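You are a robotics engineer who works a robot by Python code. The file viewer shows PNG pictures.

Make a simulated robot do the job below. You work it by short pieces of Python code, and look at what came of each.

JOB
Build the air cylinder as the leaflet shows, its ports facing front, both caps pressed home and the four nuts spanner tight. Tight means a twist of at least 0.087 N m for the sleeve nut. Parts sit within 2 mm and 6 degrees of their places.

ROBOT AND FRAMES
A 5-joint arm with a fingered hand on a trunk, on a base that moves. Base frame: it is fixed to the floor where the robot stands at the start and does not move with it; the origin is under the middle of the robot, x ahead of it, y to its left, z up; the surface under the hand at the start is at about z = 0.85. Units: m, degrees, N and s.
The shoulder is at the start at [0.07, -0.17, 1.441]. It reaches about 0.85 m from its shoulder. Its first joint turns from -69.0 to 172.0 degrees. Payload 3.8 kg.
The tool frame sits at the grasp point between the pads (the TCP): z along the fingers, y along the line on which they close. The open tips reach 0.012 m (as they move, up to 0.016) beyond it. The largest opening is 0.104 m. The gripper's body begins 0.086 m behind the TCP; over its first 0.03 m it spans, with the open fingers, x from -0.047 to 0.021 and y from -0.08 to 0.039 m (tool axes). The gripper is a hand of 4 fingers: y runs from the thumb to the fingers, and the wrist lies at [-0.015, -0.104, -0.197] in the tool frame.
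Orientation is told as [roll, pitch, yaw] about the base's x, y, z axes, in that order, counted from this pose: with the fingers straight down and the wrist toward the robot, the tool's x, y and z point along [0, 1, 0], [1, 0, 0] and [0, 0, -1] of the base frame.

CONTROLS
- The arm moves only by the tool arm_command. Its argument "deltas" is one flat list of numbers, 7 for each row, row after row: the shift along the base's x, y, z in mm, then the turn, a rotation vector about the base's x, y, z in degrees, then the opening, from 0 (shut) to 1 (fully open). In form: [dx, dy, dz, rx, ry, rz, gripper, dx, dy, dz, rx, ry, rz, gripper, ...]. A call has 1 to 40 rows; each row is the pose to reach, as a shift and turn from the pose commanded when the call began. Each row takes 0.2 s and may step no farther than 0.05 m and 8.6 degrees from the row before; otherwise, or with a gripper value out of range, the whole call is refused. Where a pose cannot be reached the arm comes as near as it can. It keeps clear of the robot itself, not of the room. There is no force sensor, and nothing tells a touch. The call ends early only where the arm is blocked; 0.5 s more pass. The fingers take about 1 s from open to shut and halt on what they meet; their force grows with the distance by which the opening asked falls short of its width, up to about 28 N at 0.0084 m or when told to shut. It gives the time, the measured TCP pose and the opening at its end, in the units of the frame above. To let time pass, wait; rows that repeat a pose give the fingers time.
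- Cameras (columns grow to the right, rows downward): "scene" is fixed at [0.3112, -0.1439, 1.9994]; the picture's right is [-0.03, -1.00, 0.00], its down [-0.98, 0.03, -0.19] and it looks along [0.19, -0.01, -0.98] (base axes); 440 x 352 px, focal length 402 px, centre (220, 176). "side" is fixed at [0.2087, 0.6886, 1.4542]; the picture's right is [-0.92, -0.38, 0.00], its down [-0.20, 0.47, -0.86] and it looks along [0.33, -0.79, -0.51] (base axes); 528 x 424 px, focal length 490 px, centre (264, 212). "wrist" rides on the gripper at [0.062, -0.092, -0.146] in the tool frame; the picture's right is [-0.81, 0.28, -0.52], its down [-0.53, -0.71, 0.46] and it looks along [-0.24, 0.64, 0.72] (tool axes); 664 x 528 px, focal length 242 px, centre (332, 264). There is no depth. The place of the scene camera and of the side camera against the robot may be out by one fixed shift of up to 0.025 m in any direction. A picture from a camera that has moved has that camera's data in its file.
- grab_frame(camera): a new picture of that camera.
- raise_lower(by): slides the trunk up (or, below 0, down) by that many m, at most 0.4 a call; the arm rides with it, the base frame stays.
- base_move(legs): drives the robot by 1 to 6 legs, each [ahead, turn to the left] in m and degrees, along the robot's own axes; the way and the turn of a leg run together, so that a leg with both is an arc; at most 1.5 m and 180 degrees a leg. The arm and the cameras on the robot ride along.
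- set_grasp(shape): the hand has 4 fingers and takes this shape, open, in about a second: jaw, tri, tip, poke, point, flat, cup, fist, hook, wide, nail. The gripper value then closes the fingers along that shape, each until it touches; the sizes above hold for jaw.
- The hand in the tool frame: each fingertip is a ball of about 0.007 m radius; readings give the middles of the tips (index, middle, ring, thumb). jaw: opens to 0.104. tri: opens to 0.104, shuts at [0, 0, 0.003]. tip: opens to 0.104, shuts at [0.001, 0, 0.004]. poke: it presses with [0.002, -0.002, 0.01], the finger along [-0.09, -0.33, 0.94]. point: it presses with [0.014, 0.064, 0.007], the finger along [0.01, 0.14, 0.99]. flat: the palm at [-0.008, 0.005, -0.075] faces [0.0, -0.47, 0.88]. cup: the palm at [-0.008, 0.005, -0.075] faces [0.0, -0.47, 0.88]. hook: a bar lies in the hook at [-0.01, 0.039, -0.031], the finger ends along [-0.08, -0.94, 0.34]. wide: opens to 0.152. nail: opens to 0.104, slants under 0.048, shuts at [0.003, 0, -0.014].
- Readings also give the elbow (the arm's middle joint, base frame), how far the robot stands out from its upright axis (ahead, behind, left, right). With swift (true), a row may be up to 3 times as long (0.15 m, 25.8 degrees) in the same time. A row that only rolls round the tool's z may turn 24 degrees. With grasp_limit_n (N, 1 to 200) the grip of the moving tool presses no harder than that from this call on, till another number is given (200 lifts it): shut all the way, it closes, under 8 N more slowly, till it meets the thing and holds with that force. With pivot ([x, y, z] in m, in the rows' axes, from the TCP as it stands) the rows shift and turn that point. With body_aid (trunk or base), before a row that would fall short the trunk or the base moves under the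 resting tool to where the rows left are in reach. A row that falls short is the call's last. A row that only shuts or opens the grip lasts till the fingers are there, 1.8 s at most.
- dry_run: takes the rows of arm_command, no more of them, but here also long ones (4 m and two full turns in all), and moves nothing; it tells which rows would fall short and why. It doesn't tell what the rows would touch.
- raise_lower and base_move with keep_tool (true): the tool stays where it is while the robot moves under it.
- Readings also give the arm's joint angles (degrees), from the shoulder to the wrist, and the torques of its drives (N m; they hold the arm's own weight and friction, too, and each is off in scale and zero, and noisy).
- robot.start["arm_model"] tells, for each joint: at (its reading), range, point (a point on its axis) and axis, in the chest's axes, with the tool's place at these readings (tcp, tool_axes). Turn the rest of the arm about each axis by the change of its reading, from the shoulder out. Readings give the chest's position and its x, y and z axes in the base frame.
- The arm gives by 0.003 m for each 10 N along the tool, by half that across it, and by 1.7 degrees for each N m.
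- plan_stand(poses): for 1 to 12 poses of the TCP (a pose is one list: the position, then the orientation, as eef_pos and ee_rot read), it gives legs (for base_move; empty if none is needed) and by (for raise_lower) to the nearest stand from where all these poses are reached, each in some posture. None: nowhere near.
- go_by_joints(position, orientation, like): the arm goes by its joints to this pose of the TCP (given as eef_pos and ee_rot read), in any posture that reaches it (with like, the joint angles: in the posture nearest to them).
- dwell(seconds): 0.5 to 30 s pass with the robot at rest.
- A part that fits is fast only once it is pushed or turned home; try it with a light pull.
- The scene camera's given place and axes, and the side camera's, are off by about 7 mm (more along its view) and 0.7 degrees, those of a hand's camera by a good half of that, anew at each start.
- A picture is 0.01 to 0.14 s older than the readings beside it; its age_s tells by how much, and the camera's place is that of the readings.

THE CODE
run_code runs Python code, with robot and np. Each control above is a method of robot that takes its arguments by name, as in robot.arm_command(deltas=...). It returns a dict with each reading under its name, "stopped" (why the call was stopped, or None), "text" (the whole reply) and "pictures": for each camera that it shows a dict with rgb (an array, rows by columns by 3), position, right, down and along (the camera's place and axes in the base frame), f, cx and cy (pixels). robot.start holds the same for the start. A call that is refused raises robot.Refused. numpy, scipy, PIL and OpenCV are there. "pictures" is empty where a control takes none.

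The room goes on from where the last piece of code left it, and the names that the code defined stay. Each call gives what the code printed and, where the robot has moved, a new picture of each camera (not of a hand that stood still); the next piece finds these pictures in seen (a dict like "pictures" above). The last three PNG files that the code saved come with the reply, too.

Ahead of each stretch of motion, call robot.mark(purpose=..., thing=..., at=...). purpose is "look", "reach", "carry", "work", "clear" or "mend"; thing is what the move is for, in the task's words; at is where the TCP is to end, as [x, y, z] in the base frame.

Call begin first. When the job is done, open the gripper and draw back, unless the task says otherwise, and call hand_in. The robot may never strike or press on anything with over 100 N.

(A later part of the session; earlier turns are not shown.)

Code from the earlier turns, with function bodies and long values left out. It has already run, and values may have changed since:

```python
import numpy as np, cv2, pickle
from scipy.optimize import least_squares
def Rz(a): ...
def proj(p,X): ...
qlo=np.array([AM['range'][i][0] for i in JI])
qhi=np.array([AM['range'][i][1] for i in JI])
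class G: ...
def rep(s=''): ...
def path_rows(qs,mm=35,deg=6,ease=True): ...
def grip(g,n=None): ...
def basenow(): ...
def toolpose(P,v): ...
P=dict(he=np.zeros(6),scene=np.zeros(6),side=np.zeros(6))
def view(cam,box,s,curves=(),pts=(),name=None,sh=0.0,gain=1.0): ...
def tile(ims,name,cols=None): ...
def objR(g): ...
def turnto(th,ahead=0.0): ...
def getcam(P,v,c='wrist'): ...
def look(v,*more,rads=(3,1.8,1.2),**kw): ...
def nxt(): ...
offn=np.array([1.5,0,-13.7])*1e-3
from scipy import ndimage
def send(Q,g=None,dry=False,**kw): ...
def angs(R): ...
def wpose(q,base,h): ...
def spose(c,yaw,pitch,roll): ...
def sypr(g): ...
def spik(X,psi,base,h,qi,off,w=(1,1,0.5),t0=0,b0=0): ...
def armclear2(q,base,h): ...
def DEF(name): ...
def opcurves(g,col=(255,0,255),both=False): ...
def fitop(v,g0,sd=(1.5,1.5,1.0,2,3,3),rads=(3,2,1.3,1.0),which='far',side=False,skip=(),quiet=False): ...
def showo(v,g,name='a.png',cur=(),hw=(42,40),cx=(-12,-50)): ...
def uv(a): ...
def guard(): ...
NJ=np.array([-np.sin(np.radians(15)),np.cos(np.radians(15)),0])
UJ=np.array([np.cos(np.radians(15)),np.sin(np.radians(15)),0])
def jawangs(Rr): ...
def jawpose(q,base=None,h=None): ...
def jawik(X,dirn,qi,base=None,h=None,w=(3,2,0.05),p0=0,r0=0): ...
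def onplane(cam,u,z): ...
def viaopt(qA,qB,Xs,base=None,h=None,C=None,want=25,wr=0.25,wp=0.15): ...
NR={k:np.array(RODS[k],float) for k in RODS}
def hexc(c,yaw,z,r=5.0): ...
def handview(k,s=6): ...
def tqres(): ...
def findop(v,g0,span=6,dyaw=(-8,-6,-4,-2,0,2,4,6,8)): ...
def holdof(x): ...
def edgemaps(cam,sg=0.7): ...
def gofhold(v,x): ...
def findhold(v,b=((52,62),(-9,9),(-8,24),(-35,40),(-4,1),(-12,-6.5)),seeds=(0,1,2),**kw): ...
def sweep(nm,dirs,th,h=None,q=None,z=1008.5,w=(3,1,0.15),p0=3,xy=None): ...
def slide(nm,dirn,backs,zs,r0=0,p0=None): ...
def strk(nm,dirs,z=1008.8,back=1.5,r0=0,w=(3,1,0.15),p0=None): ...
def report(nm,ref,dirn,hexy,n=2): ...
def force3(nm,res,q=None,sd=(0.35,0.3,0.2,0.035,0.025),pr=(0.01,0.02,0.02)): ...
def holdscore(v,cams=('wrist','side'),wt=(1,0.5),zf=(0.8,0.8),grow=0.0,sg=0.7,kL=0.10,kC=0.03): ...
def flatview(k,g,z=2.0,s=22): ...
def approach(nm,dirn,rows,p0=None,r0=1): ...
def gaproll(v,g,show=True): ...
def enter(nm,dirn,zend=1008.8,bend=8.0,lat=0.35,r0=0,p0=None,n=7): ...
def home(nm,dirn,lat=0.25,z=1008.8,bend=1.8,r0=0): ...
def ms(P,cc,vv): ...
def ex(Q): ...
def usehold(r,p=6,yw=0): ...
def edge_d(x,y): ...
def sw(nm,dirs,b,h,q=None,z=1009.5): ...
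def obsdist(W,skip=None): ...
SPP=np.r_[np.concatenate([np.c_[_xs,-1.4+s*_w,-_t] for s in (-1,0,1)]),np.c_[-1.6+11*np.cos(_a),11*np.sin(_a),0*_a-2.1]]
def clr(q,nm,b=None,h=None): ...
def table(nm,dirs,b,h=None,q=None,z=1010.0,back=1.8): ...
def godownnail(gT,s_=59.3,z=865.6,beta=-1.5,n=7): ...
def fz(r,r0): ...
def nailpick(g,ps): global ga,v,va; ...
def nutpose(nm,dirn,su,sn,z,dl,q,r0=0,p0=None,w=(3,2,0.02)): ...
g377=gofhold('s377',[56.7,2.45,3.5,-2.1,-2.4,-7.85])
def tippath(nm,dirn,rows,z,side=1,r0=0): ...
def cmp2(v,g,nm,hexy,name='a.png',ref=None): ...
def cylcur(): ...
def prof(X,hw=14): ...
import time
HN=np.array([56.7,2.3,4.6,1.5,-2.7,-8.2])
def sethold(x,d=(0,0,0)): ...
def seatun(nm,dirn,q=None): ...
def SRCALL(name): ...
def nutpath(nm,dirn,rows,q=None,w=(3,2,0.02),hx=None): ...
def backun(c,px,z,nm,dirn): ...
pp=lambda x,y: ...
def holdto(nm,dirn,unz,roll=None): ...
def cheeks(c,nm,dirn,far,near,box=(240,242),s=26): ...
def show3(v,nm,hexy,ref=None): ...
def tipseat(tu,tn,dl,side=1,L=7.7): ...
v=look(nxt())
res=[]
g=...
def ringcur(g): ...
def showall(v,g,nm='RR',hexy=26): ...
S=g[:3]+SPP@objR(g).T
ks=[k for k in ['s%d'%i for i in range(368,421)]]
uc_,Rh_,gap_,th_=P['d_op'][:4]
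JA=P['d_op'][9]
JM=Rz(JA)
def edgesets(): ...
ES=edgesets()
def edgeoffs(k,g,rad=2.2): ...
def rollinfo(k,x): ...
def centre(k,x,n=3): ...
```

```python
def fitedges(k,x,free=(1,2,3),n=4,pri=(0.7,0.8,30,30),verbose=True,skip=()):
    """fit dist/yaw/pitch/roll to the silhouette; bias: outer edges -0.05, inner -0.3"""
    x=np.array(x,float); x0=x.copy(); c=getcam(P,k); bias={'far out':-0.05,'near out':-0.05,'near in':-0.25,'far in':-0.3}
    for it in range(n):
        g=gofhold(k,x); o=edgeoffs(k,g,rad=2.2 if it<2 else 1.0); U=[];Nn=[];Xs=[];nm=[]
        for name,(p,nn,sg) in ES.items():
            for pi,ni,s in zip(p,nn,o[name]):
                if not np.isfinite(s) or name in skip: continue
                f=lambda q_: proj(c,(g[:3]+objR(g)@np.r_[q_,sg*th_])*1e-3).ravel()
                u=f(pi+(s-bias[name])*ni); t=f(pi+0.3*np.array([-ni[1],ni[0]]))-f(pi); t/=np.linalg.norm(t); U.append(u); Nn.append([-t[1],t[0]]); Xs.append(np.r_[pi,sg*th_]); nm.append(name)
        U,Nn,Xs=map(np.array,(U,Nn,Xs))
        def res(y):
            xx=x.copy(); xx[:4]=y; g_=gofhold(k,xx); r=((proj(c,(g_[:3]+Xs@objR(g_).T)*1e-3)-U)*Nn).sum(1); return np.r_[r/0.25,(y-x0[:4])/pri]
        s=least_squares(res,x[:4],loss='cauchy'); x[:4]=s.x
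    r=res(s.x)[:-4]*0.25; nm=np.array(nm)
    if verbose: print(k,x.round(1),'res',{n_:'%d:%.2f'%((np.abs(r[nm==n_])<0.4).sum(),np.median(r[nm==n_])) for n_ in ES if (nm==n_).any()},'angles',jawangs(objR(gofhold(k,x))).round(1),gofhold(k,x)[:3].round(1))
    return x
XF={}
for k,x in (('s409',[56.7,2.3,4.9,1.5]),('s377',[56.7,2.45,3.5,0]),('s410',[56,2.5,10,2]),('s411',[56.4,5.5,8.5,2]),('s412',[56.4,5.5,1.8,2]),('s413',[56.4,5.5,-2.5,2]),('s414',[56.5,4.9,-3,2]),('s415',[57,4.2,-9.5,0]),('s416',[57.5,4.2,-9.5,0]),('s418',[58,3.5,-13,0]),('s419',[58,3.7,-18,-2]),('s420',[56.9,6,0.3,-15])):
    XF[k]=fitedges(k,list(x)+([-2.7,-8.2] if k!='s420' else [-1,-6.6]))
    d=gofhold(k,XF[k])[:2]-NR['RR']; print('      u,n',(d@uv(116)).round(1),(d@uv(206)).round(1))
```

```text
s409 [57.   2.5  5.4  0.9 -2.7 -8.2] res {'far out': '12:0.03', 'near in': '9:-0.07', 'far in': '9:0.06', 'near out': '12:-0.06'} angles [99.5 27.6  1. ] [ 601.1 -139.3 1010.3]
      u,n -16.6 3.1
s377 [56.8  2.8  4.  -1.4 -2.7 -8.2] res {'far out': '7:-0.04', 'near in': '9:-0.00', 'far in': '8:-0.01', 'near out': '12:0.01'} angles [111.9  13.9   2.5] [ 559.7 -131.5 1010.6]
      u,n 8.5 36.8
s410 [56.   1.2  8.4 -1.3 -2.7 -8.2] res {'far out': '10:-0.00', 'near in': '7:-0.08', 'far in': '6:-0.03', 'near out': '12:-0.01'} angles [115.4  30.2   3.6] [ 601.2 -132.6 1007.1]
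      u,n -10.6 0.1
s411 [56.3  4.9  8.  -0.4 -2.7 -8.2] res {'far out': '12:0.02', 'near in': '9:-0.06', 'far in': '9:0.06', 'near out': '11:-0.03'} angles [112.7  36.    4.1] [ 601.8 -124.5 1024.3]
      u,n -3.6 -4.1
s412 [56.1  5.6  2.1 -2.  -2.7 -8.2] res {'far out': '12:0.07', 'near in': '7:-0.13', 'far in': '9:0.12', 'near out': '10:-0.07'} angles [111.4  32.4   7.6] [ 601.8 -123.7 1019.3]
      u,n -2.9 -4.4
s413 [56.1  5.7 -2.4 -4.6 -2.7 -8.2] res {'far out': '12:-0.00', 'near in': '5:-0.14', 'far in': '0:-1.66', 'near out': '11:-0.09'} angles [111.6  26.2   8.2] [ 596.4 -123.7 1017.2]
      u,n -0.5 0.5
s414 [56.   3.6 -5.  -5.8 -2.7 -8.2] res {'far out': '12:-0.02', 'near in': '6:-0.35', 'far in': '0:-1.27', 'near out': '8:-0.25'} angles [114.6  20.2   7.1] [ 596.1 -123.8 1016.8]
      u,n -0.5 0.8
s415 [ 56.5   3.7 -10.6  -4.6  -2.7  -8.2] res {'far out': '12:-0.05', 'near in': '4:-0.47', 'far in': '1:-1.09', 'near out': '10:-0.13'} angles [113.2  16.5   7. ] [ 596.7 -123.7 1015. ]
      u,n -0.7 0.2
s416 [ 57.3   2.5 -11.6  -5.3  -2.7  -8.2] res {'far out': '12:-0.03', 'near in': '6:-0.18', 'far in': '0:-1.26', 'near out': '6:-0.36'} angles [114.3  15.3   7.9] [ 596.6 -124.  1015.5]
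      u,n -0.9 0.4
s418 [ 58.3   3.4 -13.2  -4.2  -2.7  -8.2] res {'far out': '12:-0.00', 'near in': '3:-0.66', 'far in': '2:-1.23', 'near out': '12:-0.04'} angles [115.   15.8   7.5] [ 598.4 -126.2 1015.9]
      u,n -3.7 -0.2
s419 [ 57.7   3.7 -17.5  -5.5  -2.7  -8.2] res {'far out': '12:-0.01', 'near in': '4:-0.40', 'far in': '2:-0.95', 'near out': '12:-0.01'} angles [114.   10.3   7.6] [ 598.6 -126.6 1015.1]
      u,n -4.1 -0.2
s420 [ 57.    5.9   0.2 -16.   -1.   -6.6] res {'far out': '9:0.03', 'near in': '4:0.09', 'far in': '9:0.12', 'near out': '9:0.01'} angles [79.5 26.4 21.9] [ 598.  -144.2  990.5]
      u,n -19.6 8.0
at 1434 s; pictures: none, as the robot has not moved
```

```python
hx_now=XF['s420'].copy(); bb=basenow(); print(bb,G.h)
def leanscan(nm,d,b,h,z=1011):
    q=np.array([-10,max(5,b[2]+5),105,-75,45.]); o=[]
    for r0 in (4,0,-4,-8):
        q,a,e=jawik(np.r_[NR[nm]-2*uv(d),z],d,q,b,h,w=(3,2,0.02),p0=20,r0=r0); ok=e<0.3 and abs(a[2]-r0)<0.7 and abs(a[0]-d)<1
        o.append('%+.0f'%a[1] if ok else '(%+.0f)'%a[2])
    return '/'.join(o)
t0=time.time()
for roll in (0,7):
    sethold([56.7,3,4,roll,-2.7,-8.2]); print('roll',roll,'slope at lean 4/0/-4/-8; (lean reached)')
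    for th in (28,35,41.6,48,55):
        for h in (1.4813,1.42):
            b=np.array([bb[0],bb[1],th]); print(' th',th,'h',h,'  '.join('%s%d %s'%(nm,d,leanscan(nm,d,b,h)) for nm,d in (('RR',116),('RR',86),('RR',56),('RL',163),('RL',138),('RL',103),('FL',102))))
sethold(hx_now); print(time.time()-t0)
```

```text
[ 0.0321 -0.0275 41.585 ] 1.4813
roll 0 slope at lean 4/0/-4/-8; (lean reached)
 th 28 h 1.4813 RR116 +26/+24/+21/+18  RR86 +11/+7/+1/-7  RR56 -15/(+4)/(+3)/(+3)  RL163 +58/+57/+56/+54  RL138 +36/+35/+34/+33  RL103 +14/+12/+10/+6  FL102 +11/+8/+5/+1
 th 28 h 1.42 RR116 +30/+28/+26/+23  RR86 +16/+12/+8/+2  RR56 -2/-18/(-0)/(-1)  RL163 +60/+58/+56/+54  RL138 +39/+38/+37/+36  RL103 +18/+16/+14/+11  FL102 +15/+12/+10/+6
 th 35 h 1.4813 RR116 +28/+25/+20/+13  RR86 +17/+12/+4/(-6)  RR56 +4/(+2)/(+1)/(+1)  RL163 +50/+48/+46/+43  RL138 +36/+34/+31/+28  RL103 +19/+16/+11/+5  FL102 +15/+11/+5/-4
 th 35 h 1.42 RR116 +34/+31/+27/+15  RR86 +24/+20/+15/+7  RR56 (+2)/+5/(-3)/(-3)  RL163 +51/+47/+44/+39  RL138 +40/+38/+35/+30  RL103 +24/+21/+18/+13  FL102 +20/+17/+13/+6
 th 41.6 h 1.4813 RR116 +30/+24/(-3)/(-3)  RR86 +25/+20/+8/(-4)  RR56 +21/+11/(-2)/(-2)  RL163 +41/+37/+33/+30  RL138 +34/+30/+25/+18  RL103 +24/+19/+13/-12  FL102 +19/+13/-3/(-4)
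 th 41.6 h 1.42 RR116 +39/+34/(-3)/(-4)  RR86 +33/+29/+24/+17  RR56 (-5)/(-5)/(-5)/-1  RL163 (+8)/(+7)/(+7)/(+7)  RL138 +39/+33/(-1)/(-1)  RL103 +31/+27/+23/+15  FL102 +27/+23/+17/(-6)
 th 48 h 1.4813 RR116 +32/(+2)/(+2)/(+2)  RR86 +34/+29/+20/(-5)  RR56 (-3)/(-3)/+19/(-6)  RL163 +24/+19/+16/+14  RL138 +28/+8/+1/-4  RL103 +30/+24/+11/(-4)  FL102 +25/+16/(-1)/(-1)
 th 48 h 1.42 RR116 +45/+42/(-3)/(-4)  RR86 (+3)/+39/+35/+29  RR56 (-12)/(-12)/(-12)/(-12)  RL163 (+21)/(+21)/(+20)/(+19)  RL138 (+8)/(+7)/(+7)/(+6)  RL103 +38/+35/+30/+23  FL102 +34/+30/+24/(-6)
 th 55 h 1.4813 RR116 +38/(+3)/(+3)/(+2)  RR86 +44/+40/+33/+20  RR56 (-10)/(-11)/(-11)/(-11)  RL163 (+23)/(+23)/(+22)/(+22)  RL138 (+11)/(+11)/(+10)/(+10)  RL103 +37/+32/+20/(-4)  FL102 +32/+24/(-1)/(-1)
 th 55 h 1.42 RR116 +54/+52/(-2)/(-3)  RR86 (-5)/(-7)/(-8)/(-9)  RR56 (-18)/(-12)/(-13)/(-13)  RL163 (+30)/(+29)/(+28)/(+26)  RL138 (+11)/(+10)/(+8)/(+7)  RL103 +47/+44/+40/+36  FL102 +43/+39/+34/+27
roll 7 slope at lean 4/0/-4/-8; (lean reached)
 th 28 h 1.4813 RR116 +27/+27/+25/+23  RR86 +17/+14/+11/+7  RR56 +6/-2/-16/(-4)  RL163 +54/+54/+54/+53  RL138 +34/+35/+34/+34  RL103 +18/+16/+15/+12  FL102 +15/+13/+11/+9
 th 28 h 1.42 RR116 +31/+30/+29/+28  RR86 +20/+18/+16/+12  RR56 (+2)/+5/-3/-18  RL163 +57/+56/+56/+54  RL138 +37/+38/+38/+37  RL103 +20/+19/+18/+16  FL102 +18/+17/+15/+13
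 th 35 h 1.4813 RR116 +32/+30/+27/+24  RR86 +24/+21/+17/+11  RR56 +19/+12/+2/(-5)  RL163 +50/+49/+47/+46  RL138 +37/+36/+34/+33  RL103 +23/+21/+19/+15  FL102 +20/+18/+15/+10
 th 35 h 1.42 RR116 +37/+35/+33/+30  RR86 +28/+26/+23/+20  RR56 (-5)/(-5)/(-5)/+4  RL163 +53/+51/+48/+45  RL138 +41/+40/+39/+37  RL103 +27/+26/+24/+21  FL102 +24/+22/+20/+17
 th 41.6 h 1.4813 RR116 +36/+33/+29/+21  RR86 +32/+29/+24/+18  RR56 (-2)/(-2)/+19/+7  RL163 +45/+43/+39/+36  RL138 +38/+36/+33/+29  RL103 +29/+27/+23/+18  FL102 +26/+23/+18/+12
 th 41.6 h 1.42 RR116 +42/+40/+38/+33  RR86 (+2)/+35/+32/+28  RR56 (-12)/(-12)/(-12)/(-12)  RL163 +46/(+1)/(+1)/(+0)  RL138 +44/+41/+38/+30  RL103 +34/+32/+30/+27  FL102 +31/+29/+26/+22
 th 48 h 1.4813 RR116 +41/+37/+30/(-5)  RR86 +40/+37/+33/+27  RR56 (-9)/(-10)/(-10)/(-10)  RL163 +36/+28/+23/+19  RL138 +39/+34/+24/+6  RL103 +36/+33/+29/+23  FL102 +32/+29/+23/+11
 th 48 h 1.42 RR116 +49/+47/+44/+41  RR86 (-4)/(-5)/(-7)/+38  RR56 (-19)/(-19)/(-19)/(-19)  RL163 (+15)/(+14)/(+13)/(+13)  RL138 +46/+43/(-0)/(-2)  RL103 +42/+40/+37/+34  FL102 +39/+36/+33/+29
 th 55 h 1.4813 RR116 +47/+43/+36/(-4)  RR86 +50/+47/+43/+39  RR56 (-17)/(-17)/(-18)/(-18)  RL163 (+16)/(+16)/(+16)/(+15)  RL138 +38/(+4)/(+4)/(+3)  RL103 +44/+41/+37/+31  FL102 +40/+36/+31/+19
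 th 55 h 1.42 RR116 +57/+55/+53/+51  RR86 (-12)/(-14)/(-15)/(-16)  RR56 (-21)/(-19)/(-19)/(-19)  RL163 (+23)/(+22)/(+20)/(+18)  RL138 (+7)/(+3)/(+2)/(+1)  RL103 +51/+49/+46/+43  FL102 (-0)/(-2)/+42/+38
25.708178281784058
at 1434 s; pictures: none, as the robot has not moved
```

```python
SRCALL('viaopt')
sethold(XF['s420']); bb=basenow()
def lowest(q):
    p,R=wpose(q,basenow(),G.h); S=p+R@G.ho*1e3+SPP@(R@G.hR).T; i=np.argmin(S[:,2]); return S[i].round(1)
qD,a,e=spik(np.array([568,-250,871.]),-17,bb,G.h,np.array([-26,39,76,-37,81.]),offn*1e3,w=(1,1,0.4),b0=-1.5); print(qD.round(1),a.round(1),e,lowest(qD),jawpose(qD))
qU,a,e=spik(np.array([569,-249,890.]),-17,bb,G.h,qD,offn*1e3,w=(1,1,0.4),b0=-1.5)
W=viaopt(G.q,qU,[(596,-158,982),(592,-176,950),(588,-188,912)],wr=0.3,wp=0.2)
Q=path_rows(W,mm=15,deg=4.0); print(len(Q),[tuple(int(x) for x in clr(q,None)) for q in Q],min(armclear2(q,bb,G.h)[0] for q in Q))
for q in Q[::2]: c,a=jawpose(q); print(c.round(),a.round(),angs(wpose(q,bb,G.h)[1]).round())
print(SPP.min(0),SPP.max(0),offn)
```

```text
# 607 def viaopt(qA,qB,Xs,base=None,h=None,C=None,want=25,wr=0.25,wp=0.15):
    """joint path whose nut seat passes near the points Xs, smooth in joints and in the spanner's angles"""
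    n=len(Xs)+1; t=np.arange(1,n)/n; x0=np.array([qA+s*(qB-qA) for s in t]); Xs=np.array(Xs,float)
    def f(x):
        Q=np.r_[[qA],x.reshape(-1,5),[qB]]; F=[spang(q,base,h) for q in Q]; X=np.array([c for c,a in F]); A=np.unwrap(np.array([a for c,a in F]),axis=0,period=360)
        return np.r_[0.25*np.diff(Q,axis=0).ravel(),0.35*np.diff(Q,2,axis=0).ravel(),0.6*(X[1:-1]-Xs).ravel(),wr*np.diff(A,axis=0).ravel(),wp*(A[1:-1,1]-8),5*np.array([max(2.5-marg(q),0) for q in Q[1:-1]])]
    return list(least_squares(f,x0.ravel(),max_nfev=40).x.reshape(-1,5))+[qB]
[-27.5  40.4  77.9 -37.8  82.4] [-17.   -1.8   0.2] 0.00024846517592755796 [ 550.  -306.   858.7] (array([ 588.2557, -195.1587,  864.1199]), array([82.7172, -4.5046, 17.2618]))
12 [(13, 52), (21, 57), (21, 57), (28, 57), (36, 55), (41, 50), (45, 44), (49, 40), (51, 38), (54, 38), (56, 41), (56, 43)] 39
[ 598. -150.  989.] [80. 26. 21.] [-11.  -3. -28.]
[ 595. -158.  975.] [83. 19. 18.] [-10.   0. -22.]
[ 592. -173.  953.] [82. 16. 17.] [-11.   1. -19.]
[ 591. -182.  931.] [83. 10. 17.] [-13.   0. -14.]
[ 589. -189.  907.] [82.  4. 17.] [-15.  -0.  -8.]
[ 589. -194.  887.] [83. -3. 17.] [-17.  -1.  -2.]
[-131.   -11.    -3.2] [ 8.7366 11.     -1.3   ] [ 0.0015  0.     -0.0137]
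at 1434 s; pictures: none, as the robot has not moved
```

```python
Q2=[];q=Q[-1]
for z in (881,874.5,871.3,870.3):
    q,a,e=spik(np.array([568,-250,z]),-17,bb,G.h,q,offn*1e3,w=(1,1,0.4),b0=-1.5); Q2.append(q)
robot.mark(purpose='mend',thing='spanner',at=[0.568,-0.25,0.857])
send(np.r_[Q,Q2],0); print(G.w,tqres().round(2))
grip(0.22,5); v=look(nxt(),rads=(5,3,1.8,1.2)); rep()
gT=fitop(v,spose(np.array([587,-194,860.7]),68,0,0),sd=(3,3,0.2,5,0.3,0.3),which='far'); print(gT.round(1),sypr(gT)); P['so']=np.zeros(3); showo(v,gT,hw=(65,35),cx=(-30,-50))
p,R=toolpose(P,v); print(((p+R@offn)*1e3).round(1),angs(R).round(1),(gT[:3]+objR(gT)@[-59.3,-1.4,0]).round(1))
```

```text
0.0032 [-0.2  -0.22  0.53 -0.01 -0.01]
n 62 med|r| 0.18
s421 [-0.63  0.14  0.43 -0.14 -0.01 -0.01] +- [0.12 0.05 0.22 0.06 0.08 0.04]
corr mm [0.19 0.44 3.65] deg [-0.15  0.1   0.39]
 t1439.1 p [ 0.5681 -0.2525  0.8564] rpy [  0.2   1.6 -17. ] w0.0225 h1.4813 base [ 0.0323 -0.0254 41.6   ] | meas-model mm [0.8 0.2 3.2] deg [-0.   0.1  0.4]
n 27 med|r| 0.16
seat [ 585.57 -191.    860.7 ] ypr [71.4  0.  -0. ] +- [0.21 0.47 0.2  0.35 0.3  0.3 ]
  in hand [63.88 -0.74 -3.69] yaw 1.6 pitch 0.0 roll 1.6
[ 585.6 -191.   860.7   71.4   -0.    -0. ] [71.3875  0.0037 -0.003 ]
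[ 568.2 -250.9  870.6] [-17.1  -1.5   0.1] [ 568.  -247.6  860.7]
at 1439 s; pictures: scene, wrist, side, a.png
```

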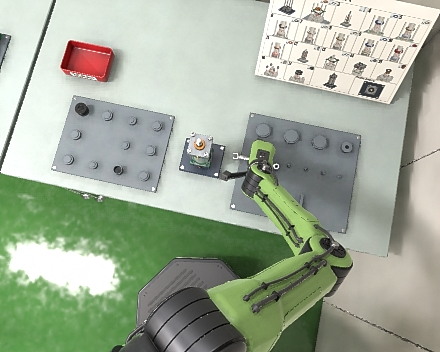

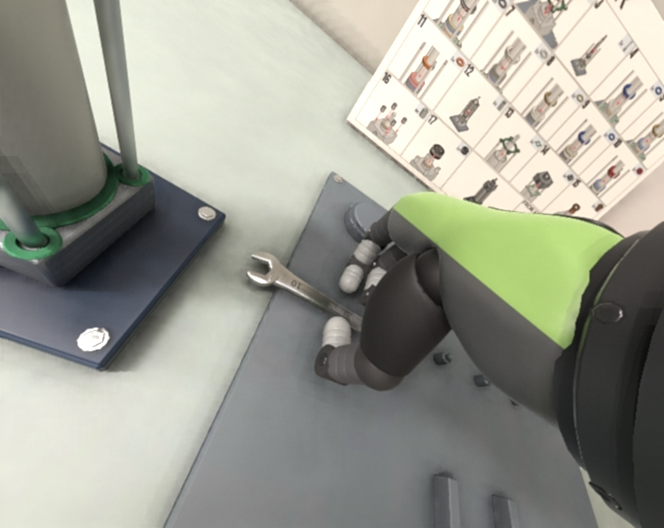

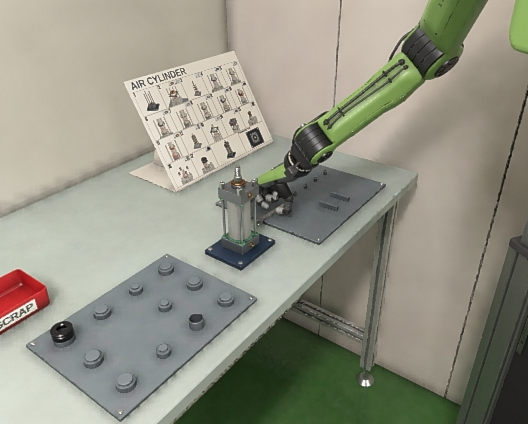

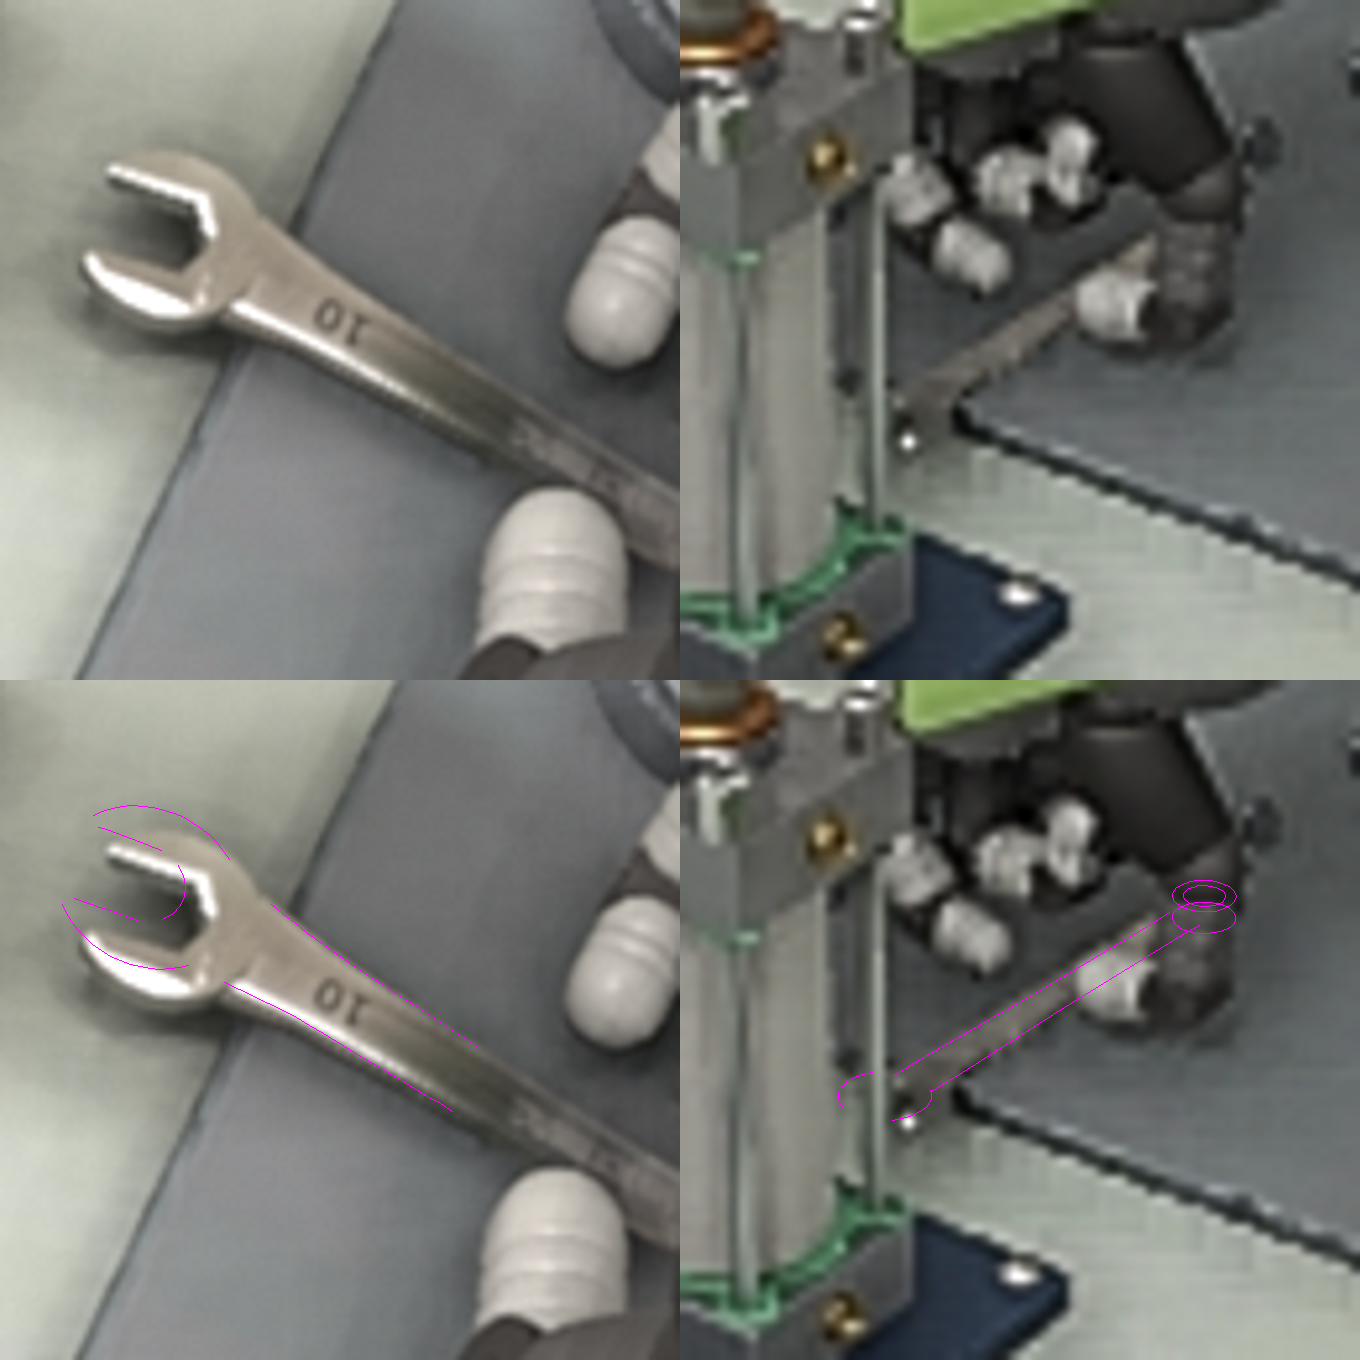

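```python
c=getcam(P,v); d=(onplane(c,np.array([250.0,272.0]),862.8))
gT=fitop(v,spose(np.array([582.5,-195,860.7]),72.5,0,0),sd=(2,2,0.2,3,0.3,0.3),which='far'); print(gT.round(1),sypr(gT)); P['so']=np.zeros(3); showo(v,gT,hw=(65,35),cx=(-30,-50))
print((gT[:3]+objR(gT)@[-59.3,-1.4,0]).round(1))
```

```text
n 40 med|r| 0.15
seat [ 582.91 -194.52  860.74] ypr [73.6 -0.  -0.1] +- [0.15 0.18 0.2  0.32 0.3  0.29]
  in hand [59.73 -2.25 -3.7 ] yaw -0.7 pitch 0.1 roll 1.7
[ 582.9 -194.5  860.7   73.6   -0.    -0.1] [73.6295 -0.0035 -0.134 ]
[ 567.5 -251.8  860.7]
at 1439 s; pictures: a.png
```

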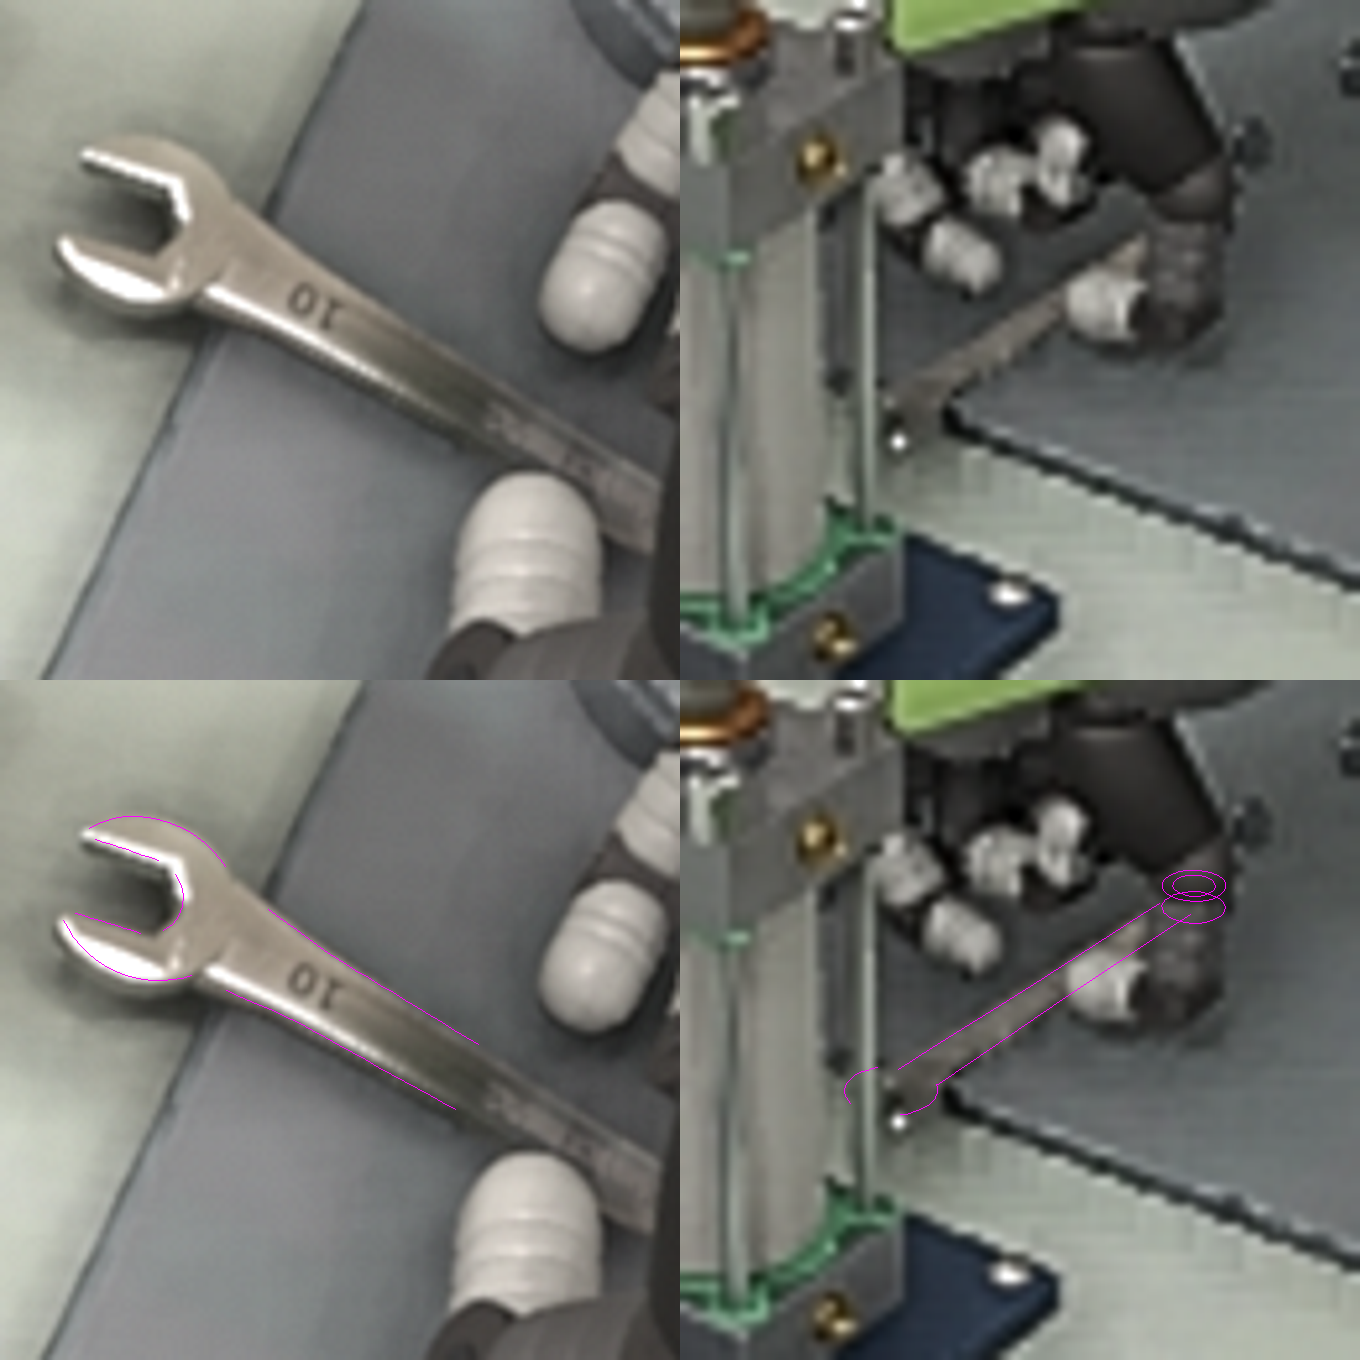

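```python
Q,Xp,ps=godownnail(gT,n=3)
robot.mark(purpose='reach',thing='spanner',at=[Xp[0]*1e-3,Xp[1]*1e-3,0.852])
send(Q,0.22,grasp_limit_n=5); v=look(nxt())
p,R=toolpose(P,v); print(angs(R).round(1),tqres().round(2),((p+R@offn)*1e3).round(1),Xp.round(1))
nailpick(gT,ps)
XF[v]=fitedges(v,[56.7,2.5,4.5,1,-2.7,-8.2]); g=gofhold(v,XF[v]); showo(v,g,hw=(50,35),cx=(-25,-50)); tile([handview('s409'),handview(v)],'b.png',cols=2)
def strokescan(nm,dirs,b,h,hx,z=1010.5,q=None):
    """lean held at 0 by the nut; roll and pitch in the pinch give as little as they can"""
    hx=np.array(hx,float); q=np.array([-10,max(5,b[2]+5),105,-75,45.]) if q is None else q; o=[]; y=np.r_[q,hx[2],hx[3]]; keep=G.hx.copy()
    for d in dirs:
        def f(y):
            h_=hx.copy(); h_[2:4]=y[5:]; sethold(h_); c,a=jawpose(y[:5],b,h); return np.r_[10*(c-np.r_[NR[nm]-2*uv(d),z]),3*(a[0]-d),3*a[2],0.3*(y[5]-hx[2]),0.3*(y[6]-hx[3]),0.1*min(a[1]-6,0)]
        y=least_squares(f,np.r_[np.clip(y[:5],qlo+2.1,qhi-2.1),y[5:]],bounds=(np.r_[qlo+2,-30,-30],np.r_[qhi-2,30,40]),max_nfev=40).x; f(y); c=clr(y[:5],nm,b,h)
        o.append('%d:s%+.0f p%+.0f r%+.0f[%.0f,%.0f]'%(d,jawpose(y[:5],b,h)[1][1],y[5],y[6],c[0],c[1]))
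    sethold(keep); return ' '.join(o)+' qe %s'%y[:5].round()
for th in (36,38.5,41.6): print(th,strokescan('RR',[116,96,76,56,40,30,21],np.array([bb[0],bb[1],th]),G.h,XF[v]))
```

```text
end [-16.4  -1.7   0.1] [-27.  40.  76. -36.  81.]
n 61 med|r| 0.22
s422 [-1.14 -1.04  0.52 -0.15 -0.01 -0.05] +- [0.12 0.06 0.23 0.06 0.09 0.04]
corr mm [0.04 0.67 4.46] deg [-0.15  0.16  0.22]
[-16.5  -1.7   0.1] [ 0.3  -0.95 -0.43  0.09 -0.04] [ 567.4 -251.6  866.4] [ 567.5 -251.8  860.7]
TRUNK reading differs 1.4868 1.4801
down force 0.4
down force 2.9
n 63 med|r| 0.14
s423 [-0.12  0.01  0.19 -0.11  0.03 -0.04] +- [0.12 0.05 0.22 0.06 0.09 0.04]
corr mm [0.64 1.42 5.79] deg [-0.08 -0.11  0.2 ]
0.0054 [[577.1, -251.3, 865.4], [557.2, -245.8, 868.1]] [[3.5, 9.0, -13.6], [3.1, -11.700000000000001, -15.7]]
n 43 med|r| 0.10
seat [ 582.13 -194.17  860.66] ypr [73.4 -0.5 -2.8] +- [0.32 0.21 0.49 0.63 0.95 1.05]
  in hand [59.69 -2.28 -8.3 ] yaw 0.0 pitch -0.2 roll 4.3
n 82 med|r| 0.17
s424 [-0.22 -0.27  0.05 -0.01 -0.1   0.06] +- [0.12 0.05 0.17 0.04 0.05 0.04]
corr mm [0.5  0.26 3.15] deg [ 0.07 -0.15  0.53]
0.005 [[4.7, 9.4, -13.700000000000001], [3.1, -11.700000000000001, -15.7]]
s424 [56.2  1.9  3.1  0.2 -2.7 -8.2] res {'far out': '8:-0.03', 'near in': '4:-0.14', 'far in': '9:-0.07', 'near out': '8:-0.22'} angles [87.1  2.9  1.3] [ 581.4 -195.7  879.8]
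36 116:s+25 p+3 r+1[3,46] 96:s+17 p+3 r+0[4,46] 76:s+8 p+3 r+0[5,38] 56:s+1 p+3 r+2[6,24] 40:s+0 p+3 r+5[6,14] 30:s+2 p+2 r+6[6,11] 21:s-3 p+2 r+7[6,6] qe [  -5.   28.  108. -113.  120.]
38.5 116:s+26 p+3 r+2[3,46] 96:s+19 p+3 r+0[4,46] 76:s+12 p+3 r+0[5,38] 56:s+4 p+3 r+1[6,24] 40:s+3 p+3 r+3[6,14] 30:s+1 p+3 r+4[6,10] 21:s-4 p+3 r+5[6,6] qe [  -8.   30.  109. -113.  124.]
41.6 116:s+28 p+2 r+3[3,46] 96:s+21 p+3 r+0[4,46] 76:s+17 p+3 r+0[4,38] 56:s+11 p+3 r+0[5,24] 40:s+6 p+3 r+0[6,14] 30:s+1 p+3 r+1[6,10] 21:s-4 p+4 r+2[5,6] qe [ -11.   32.  110. -113.  129.]
at 1446 s; pictures: scene, wrist, side, a.png, b.png
```

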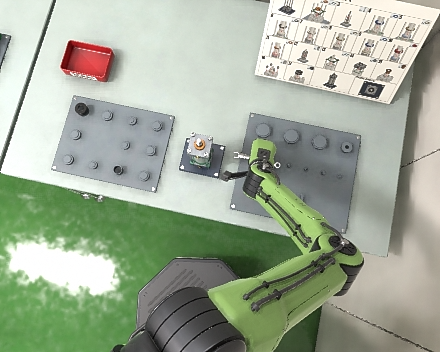

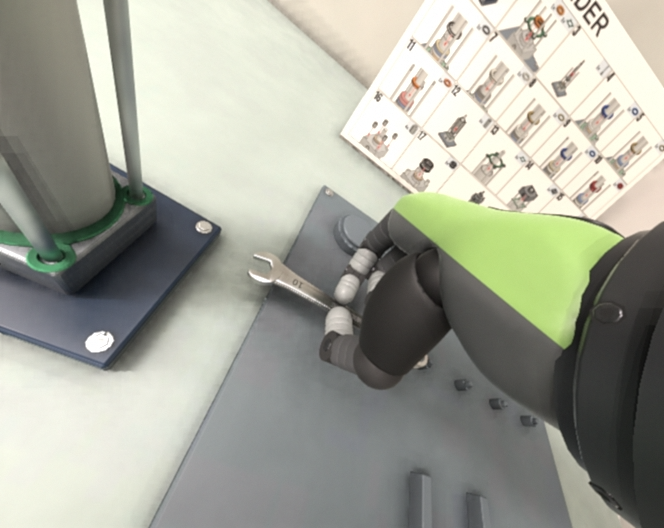

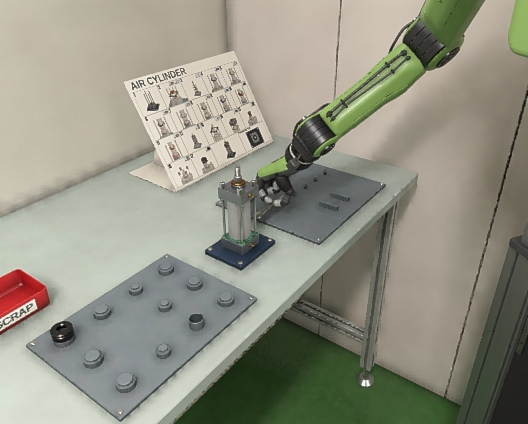

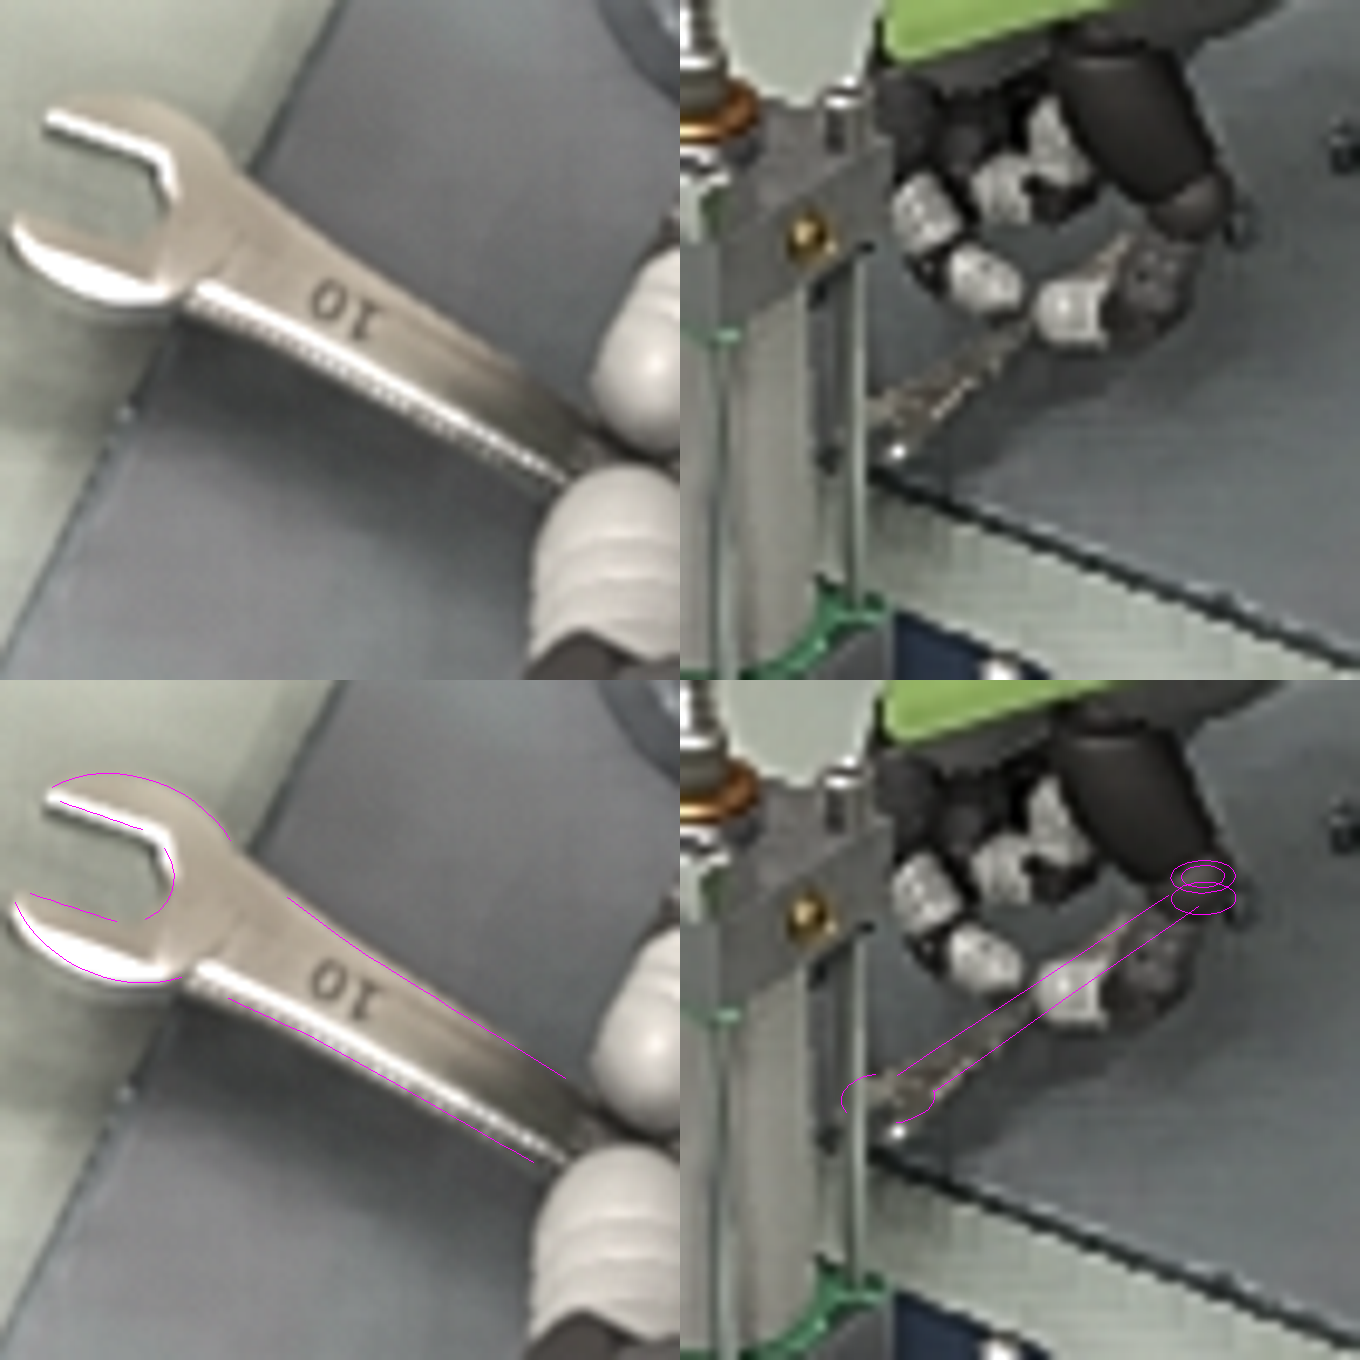

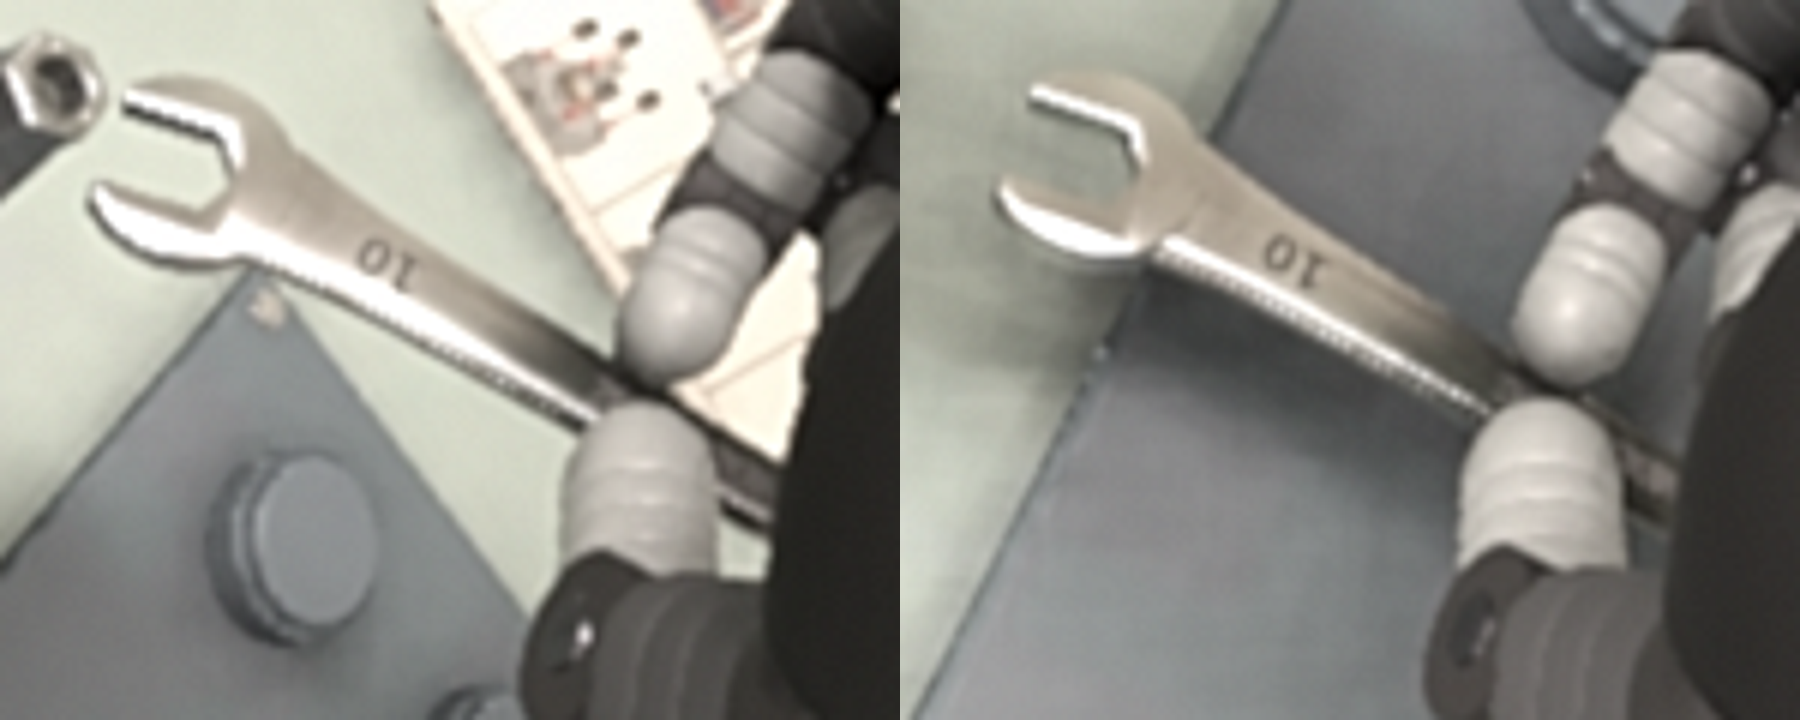

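```python
sethold(XF[v]); bb=basenow(); DEF('turnto')
b2=np.array([bb[0],bb[1],37.5])
qH,a,e=jawik(np.r_[NR['RR']-3.5*uv(116)+1.8*uv(206),1022.5],116,np.array([-25,50,110,-70,60.]),b2,G.h,w=(3,2,0.02),r0=-3,p0=20); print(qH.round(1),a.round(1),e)
W=viaopt(G.q,qH,[(572,-228,925),(585,-200,975),(596,-165,1012),(598,-138,1025)],base=b2,wr=0.3,wp=0.1)
QA=path_rows(W[:2],mm=17,deg=4.0)
for q in QA: print(jawpose(q)[0].round(),jawpose(q,b2)[0].round(),jawpose(q)[1].round(),np.round(clr(q,None)),round(armclear2(q,bb,G.h)[0]))
for q in W[2:]: print(jawpose(q,b2)[0].round(),jawpose(q,b2)[1].round(),np.round(clr(q,None,b2)))
```

```text
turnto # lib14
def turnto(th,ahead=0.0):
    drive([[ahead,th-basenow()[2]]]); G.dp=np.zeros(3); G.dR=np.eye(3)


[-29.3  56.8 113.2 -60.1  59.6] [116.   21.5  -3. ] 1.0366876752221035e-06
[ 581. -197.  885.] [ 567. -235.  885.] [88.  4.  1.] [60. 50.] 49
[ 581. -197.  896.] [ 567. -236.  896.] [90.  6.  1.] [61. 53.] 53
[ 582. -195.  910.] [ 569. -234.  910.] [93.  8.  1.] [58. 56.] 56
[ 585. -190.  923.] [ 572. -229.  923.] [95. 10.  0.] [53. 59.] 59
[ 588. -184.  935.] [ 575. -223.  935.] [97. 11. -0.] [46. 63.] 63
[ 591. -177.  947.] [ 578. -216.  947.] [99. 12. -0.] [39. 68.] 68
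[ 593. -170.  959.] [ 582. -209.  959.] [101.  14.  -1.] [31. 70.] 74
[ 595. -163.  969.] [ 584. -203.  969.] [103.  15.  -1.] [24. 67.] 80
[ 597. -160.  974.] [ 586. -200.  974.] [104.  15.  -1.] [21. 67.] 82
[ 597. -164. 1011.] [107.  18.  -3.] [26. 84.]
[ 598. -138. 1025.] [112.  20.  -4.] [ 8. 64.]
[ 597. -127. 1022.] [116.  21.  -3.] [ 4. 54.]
at 1446 s; pictures: none, as the robot has not moved
```

```python
robot.mark(purpose='carry',thing='spanner',at=list(wpose(qH,b2,G.h)[0]*1e-3))
send(QA,0); turnto(37.5); v=look(nxt(),rads=(8,5,3,1.8,1.2)); bb=basenow(); print(bb,G.w)
qH,a,e=jawik(np.r_[NR['RR']-3.5*uv(116)+1.8*uv(206),1022.5],116,qH,w=(3,2,0.02),r0=-3,p0=20); print(qH.round(1),a.round(1),e)
W=viaopt(G.q,qH,[(596,-165,1012),(598,-140,1026)],wr=0.3,wp=0.1); Q=path_rows(W,mm=13,deg=3.5); print([tuple(int(x) for x in clr(q,None)) for q in Q]); assert min(clr(q,None)[0] for q in Q)>3
send(Q,0); v=look(nxt(),rads=(5,3,1.8,1.2)); print(np.array(G.r['fingertips'])[[0,3]]*1e3,G.w)
def refit(nm,dirn,pri=(0.7,0.8,30,30),x=None):
    XF[v]=fitedges(v,G.hx if x is None else x,pri=pri); sethold(XF[v]); print('seat',seatun(nm,dirn))
refit('RR',116); box=show3(v,'RR',26,'s424')
```

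```text
n 111 med|r| 0.15
s425 [-0.13  0.11 -1.06 -0.11 -0.03  0.  ] +- [0.16 0.08 0.17 0.04 0.06 0.04]
corr mm [0.84 1.18 2.69] deg [-0.06 -0.03  0.47]
[ 0.0313 -0.0281 37.5162] 0.0054
[-29.6  57.1 113.2 -59.8  60.1] [116.   21.4  -3. ] 9.851347958974382e-07
[(58, 96), (52, 96), (45, 94), (37, 91), (29, 86), (21, 79), (12, 71), (8, 65), (6, 58), (4, 53)]
n 180 med|r| 0.11
s426 [-0.5  -0.71  0.18 -0.26  0.05 -0.07] +- [0.19 0.1  0.15 0.03 0.06 0.03]
corr mm [0.21 1.17 3.18] deg [-0.21  0.1   0.17]
[[  4.1   8.  -13.3]
 [  3.3 -13.4 -15.4]] 0.0054
s426 [56.7  1.2  3.5  1.8 -2.7 -8.2] res {'far out': '12:-0.07', 'near in': '4:-1.46', 'far in': '9:-0.00', 'near out': '11:-0.07'} angles [116.9  22.4  -3.9] [ 596.4 -126.4 1022.2]
seat [  -2.9    1.6 1022.2  116.9   22.4   -3.9]
box [np.int64(230), np.int64(251)]
at 1452 s; pictures: scene, wrist, side, a.png, b.png, c.png
```

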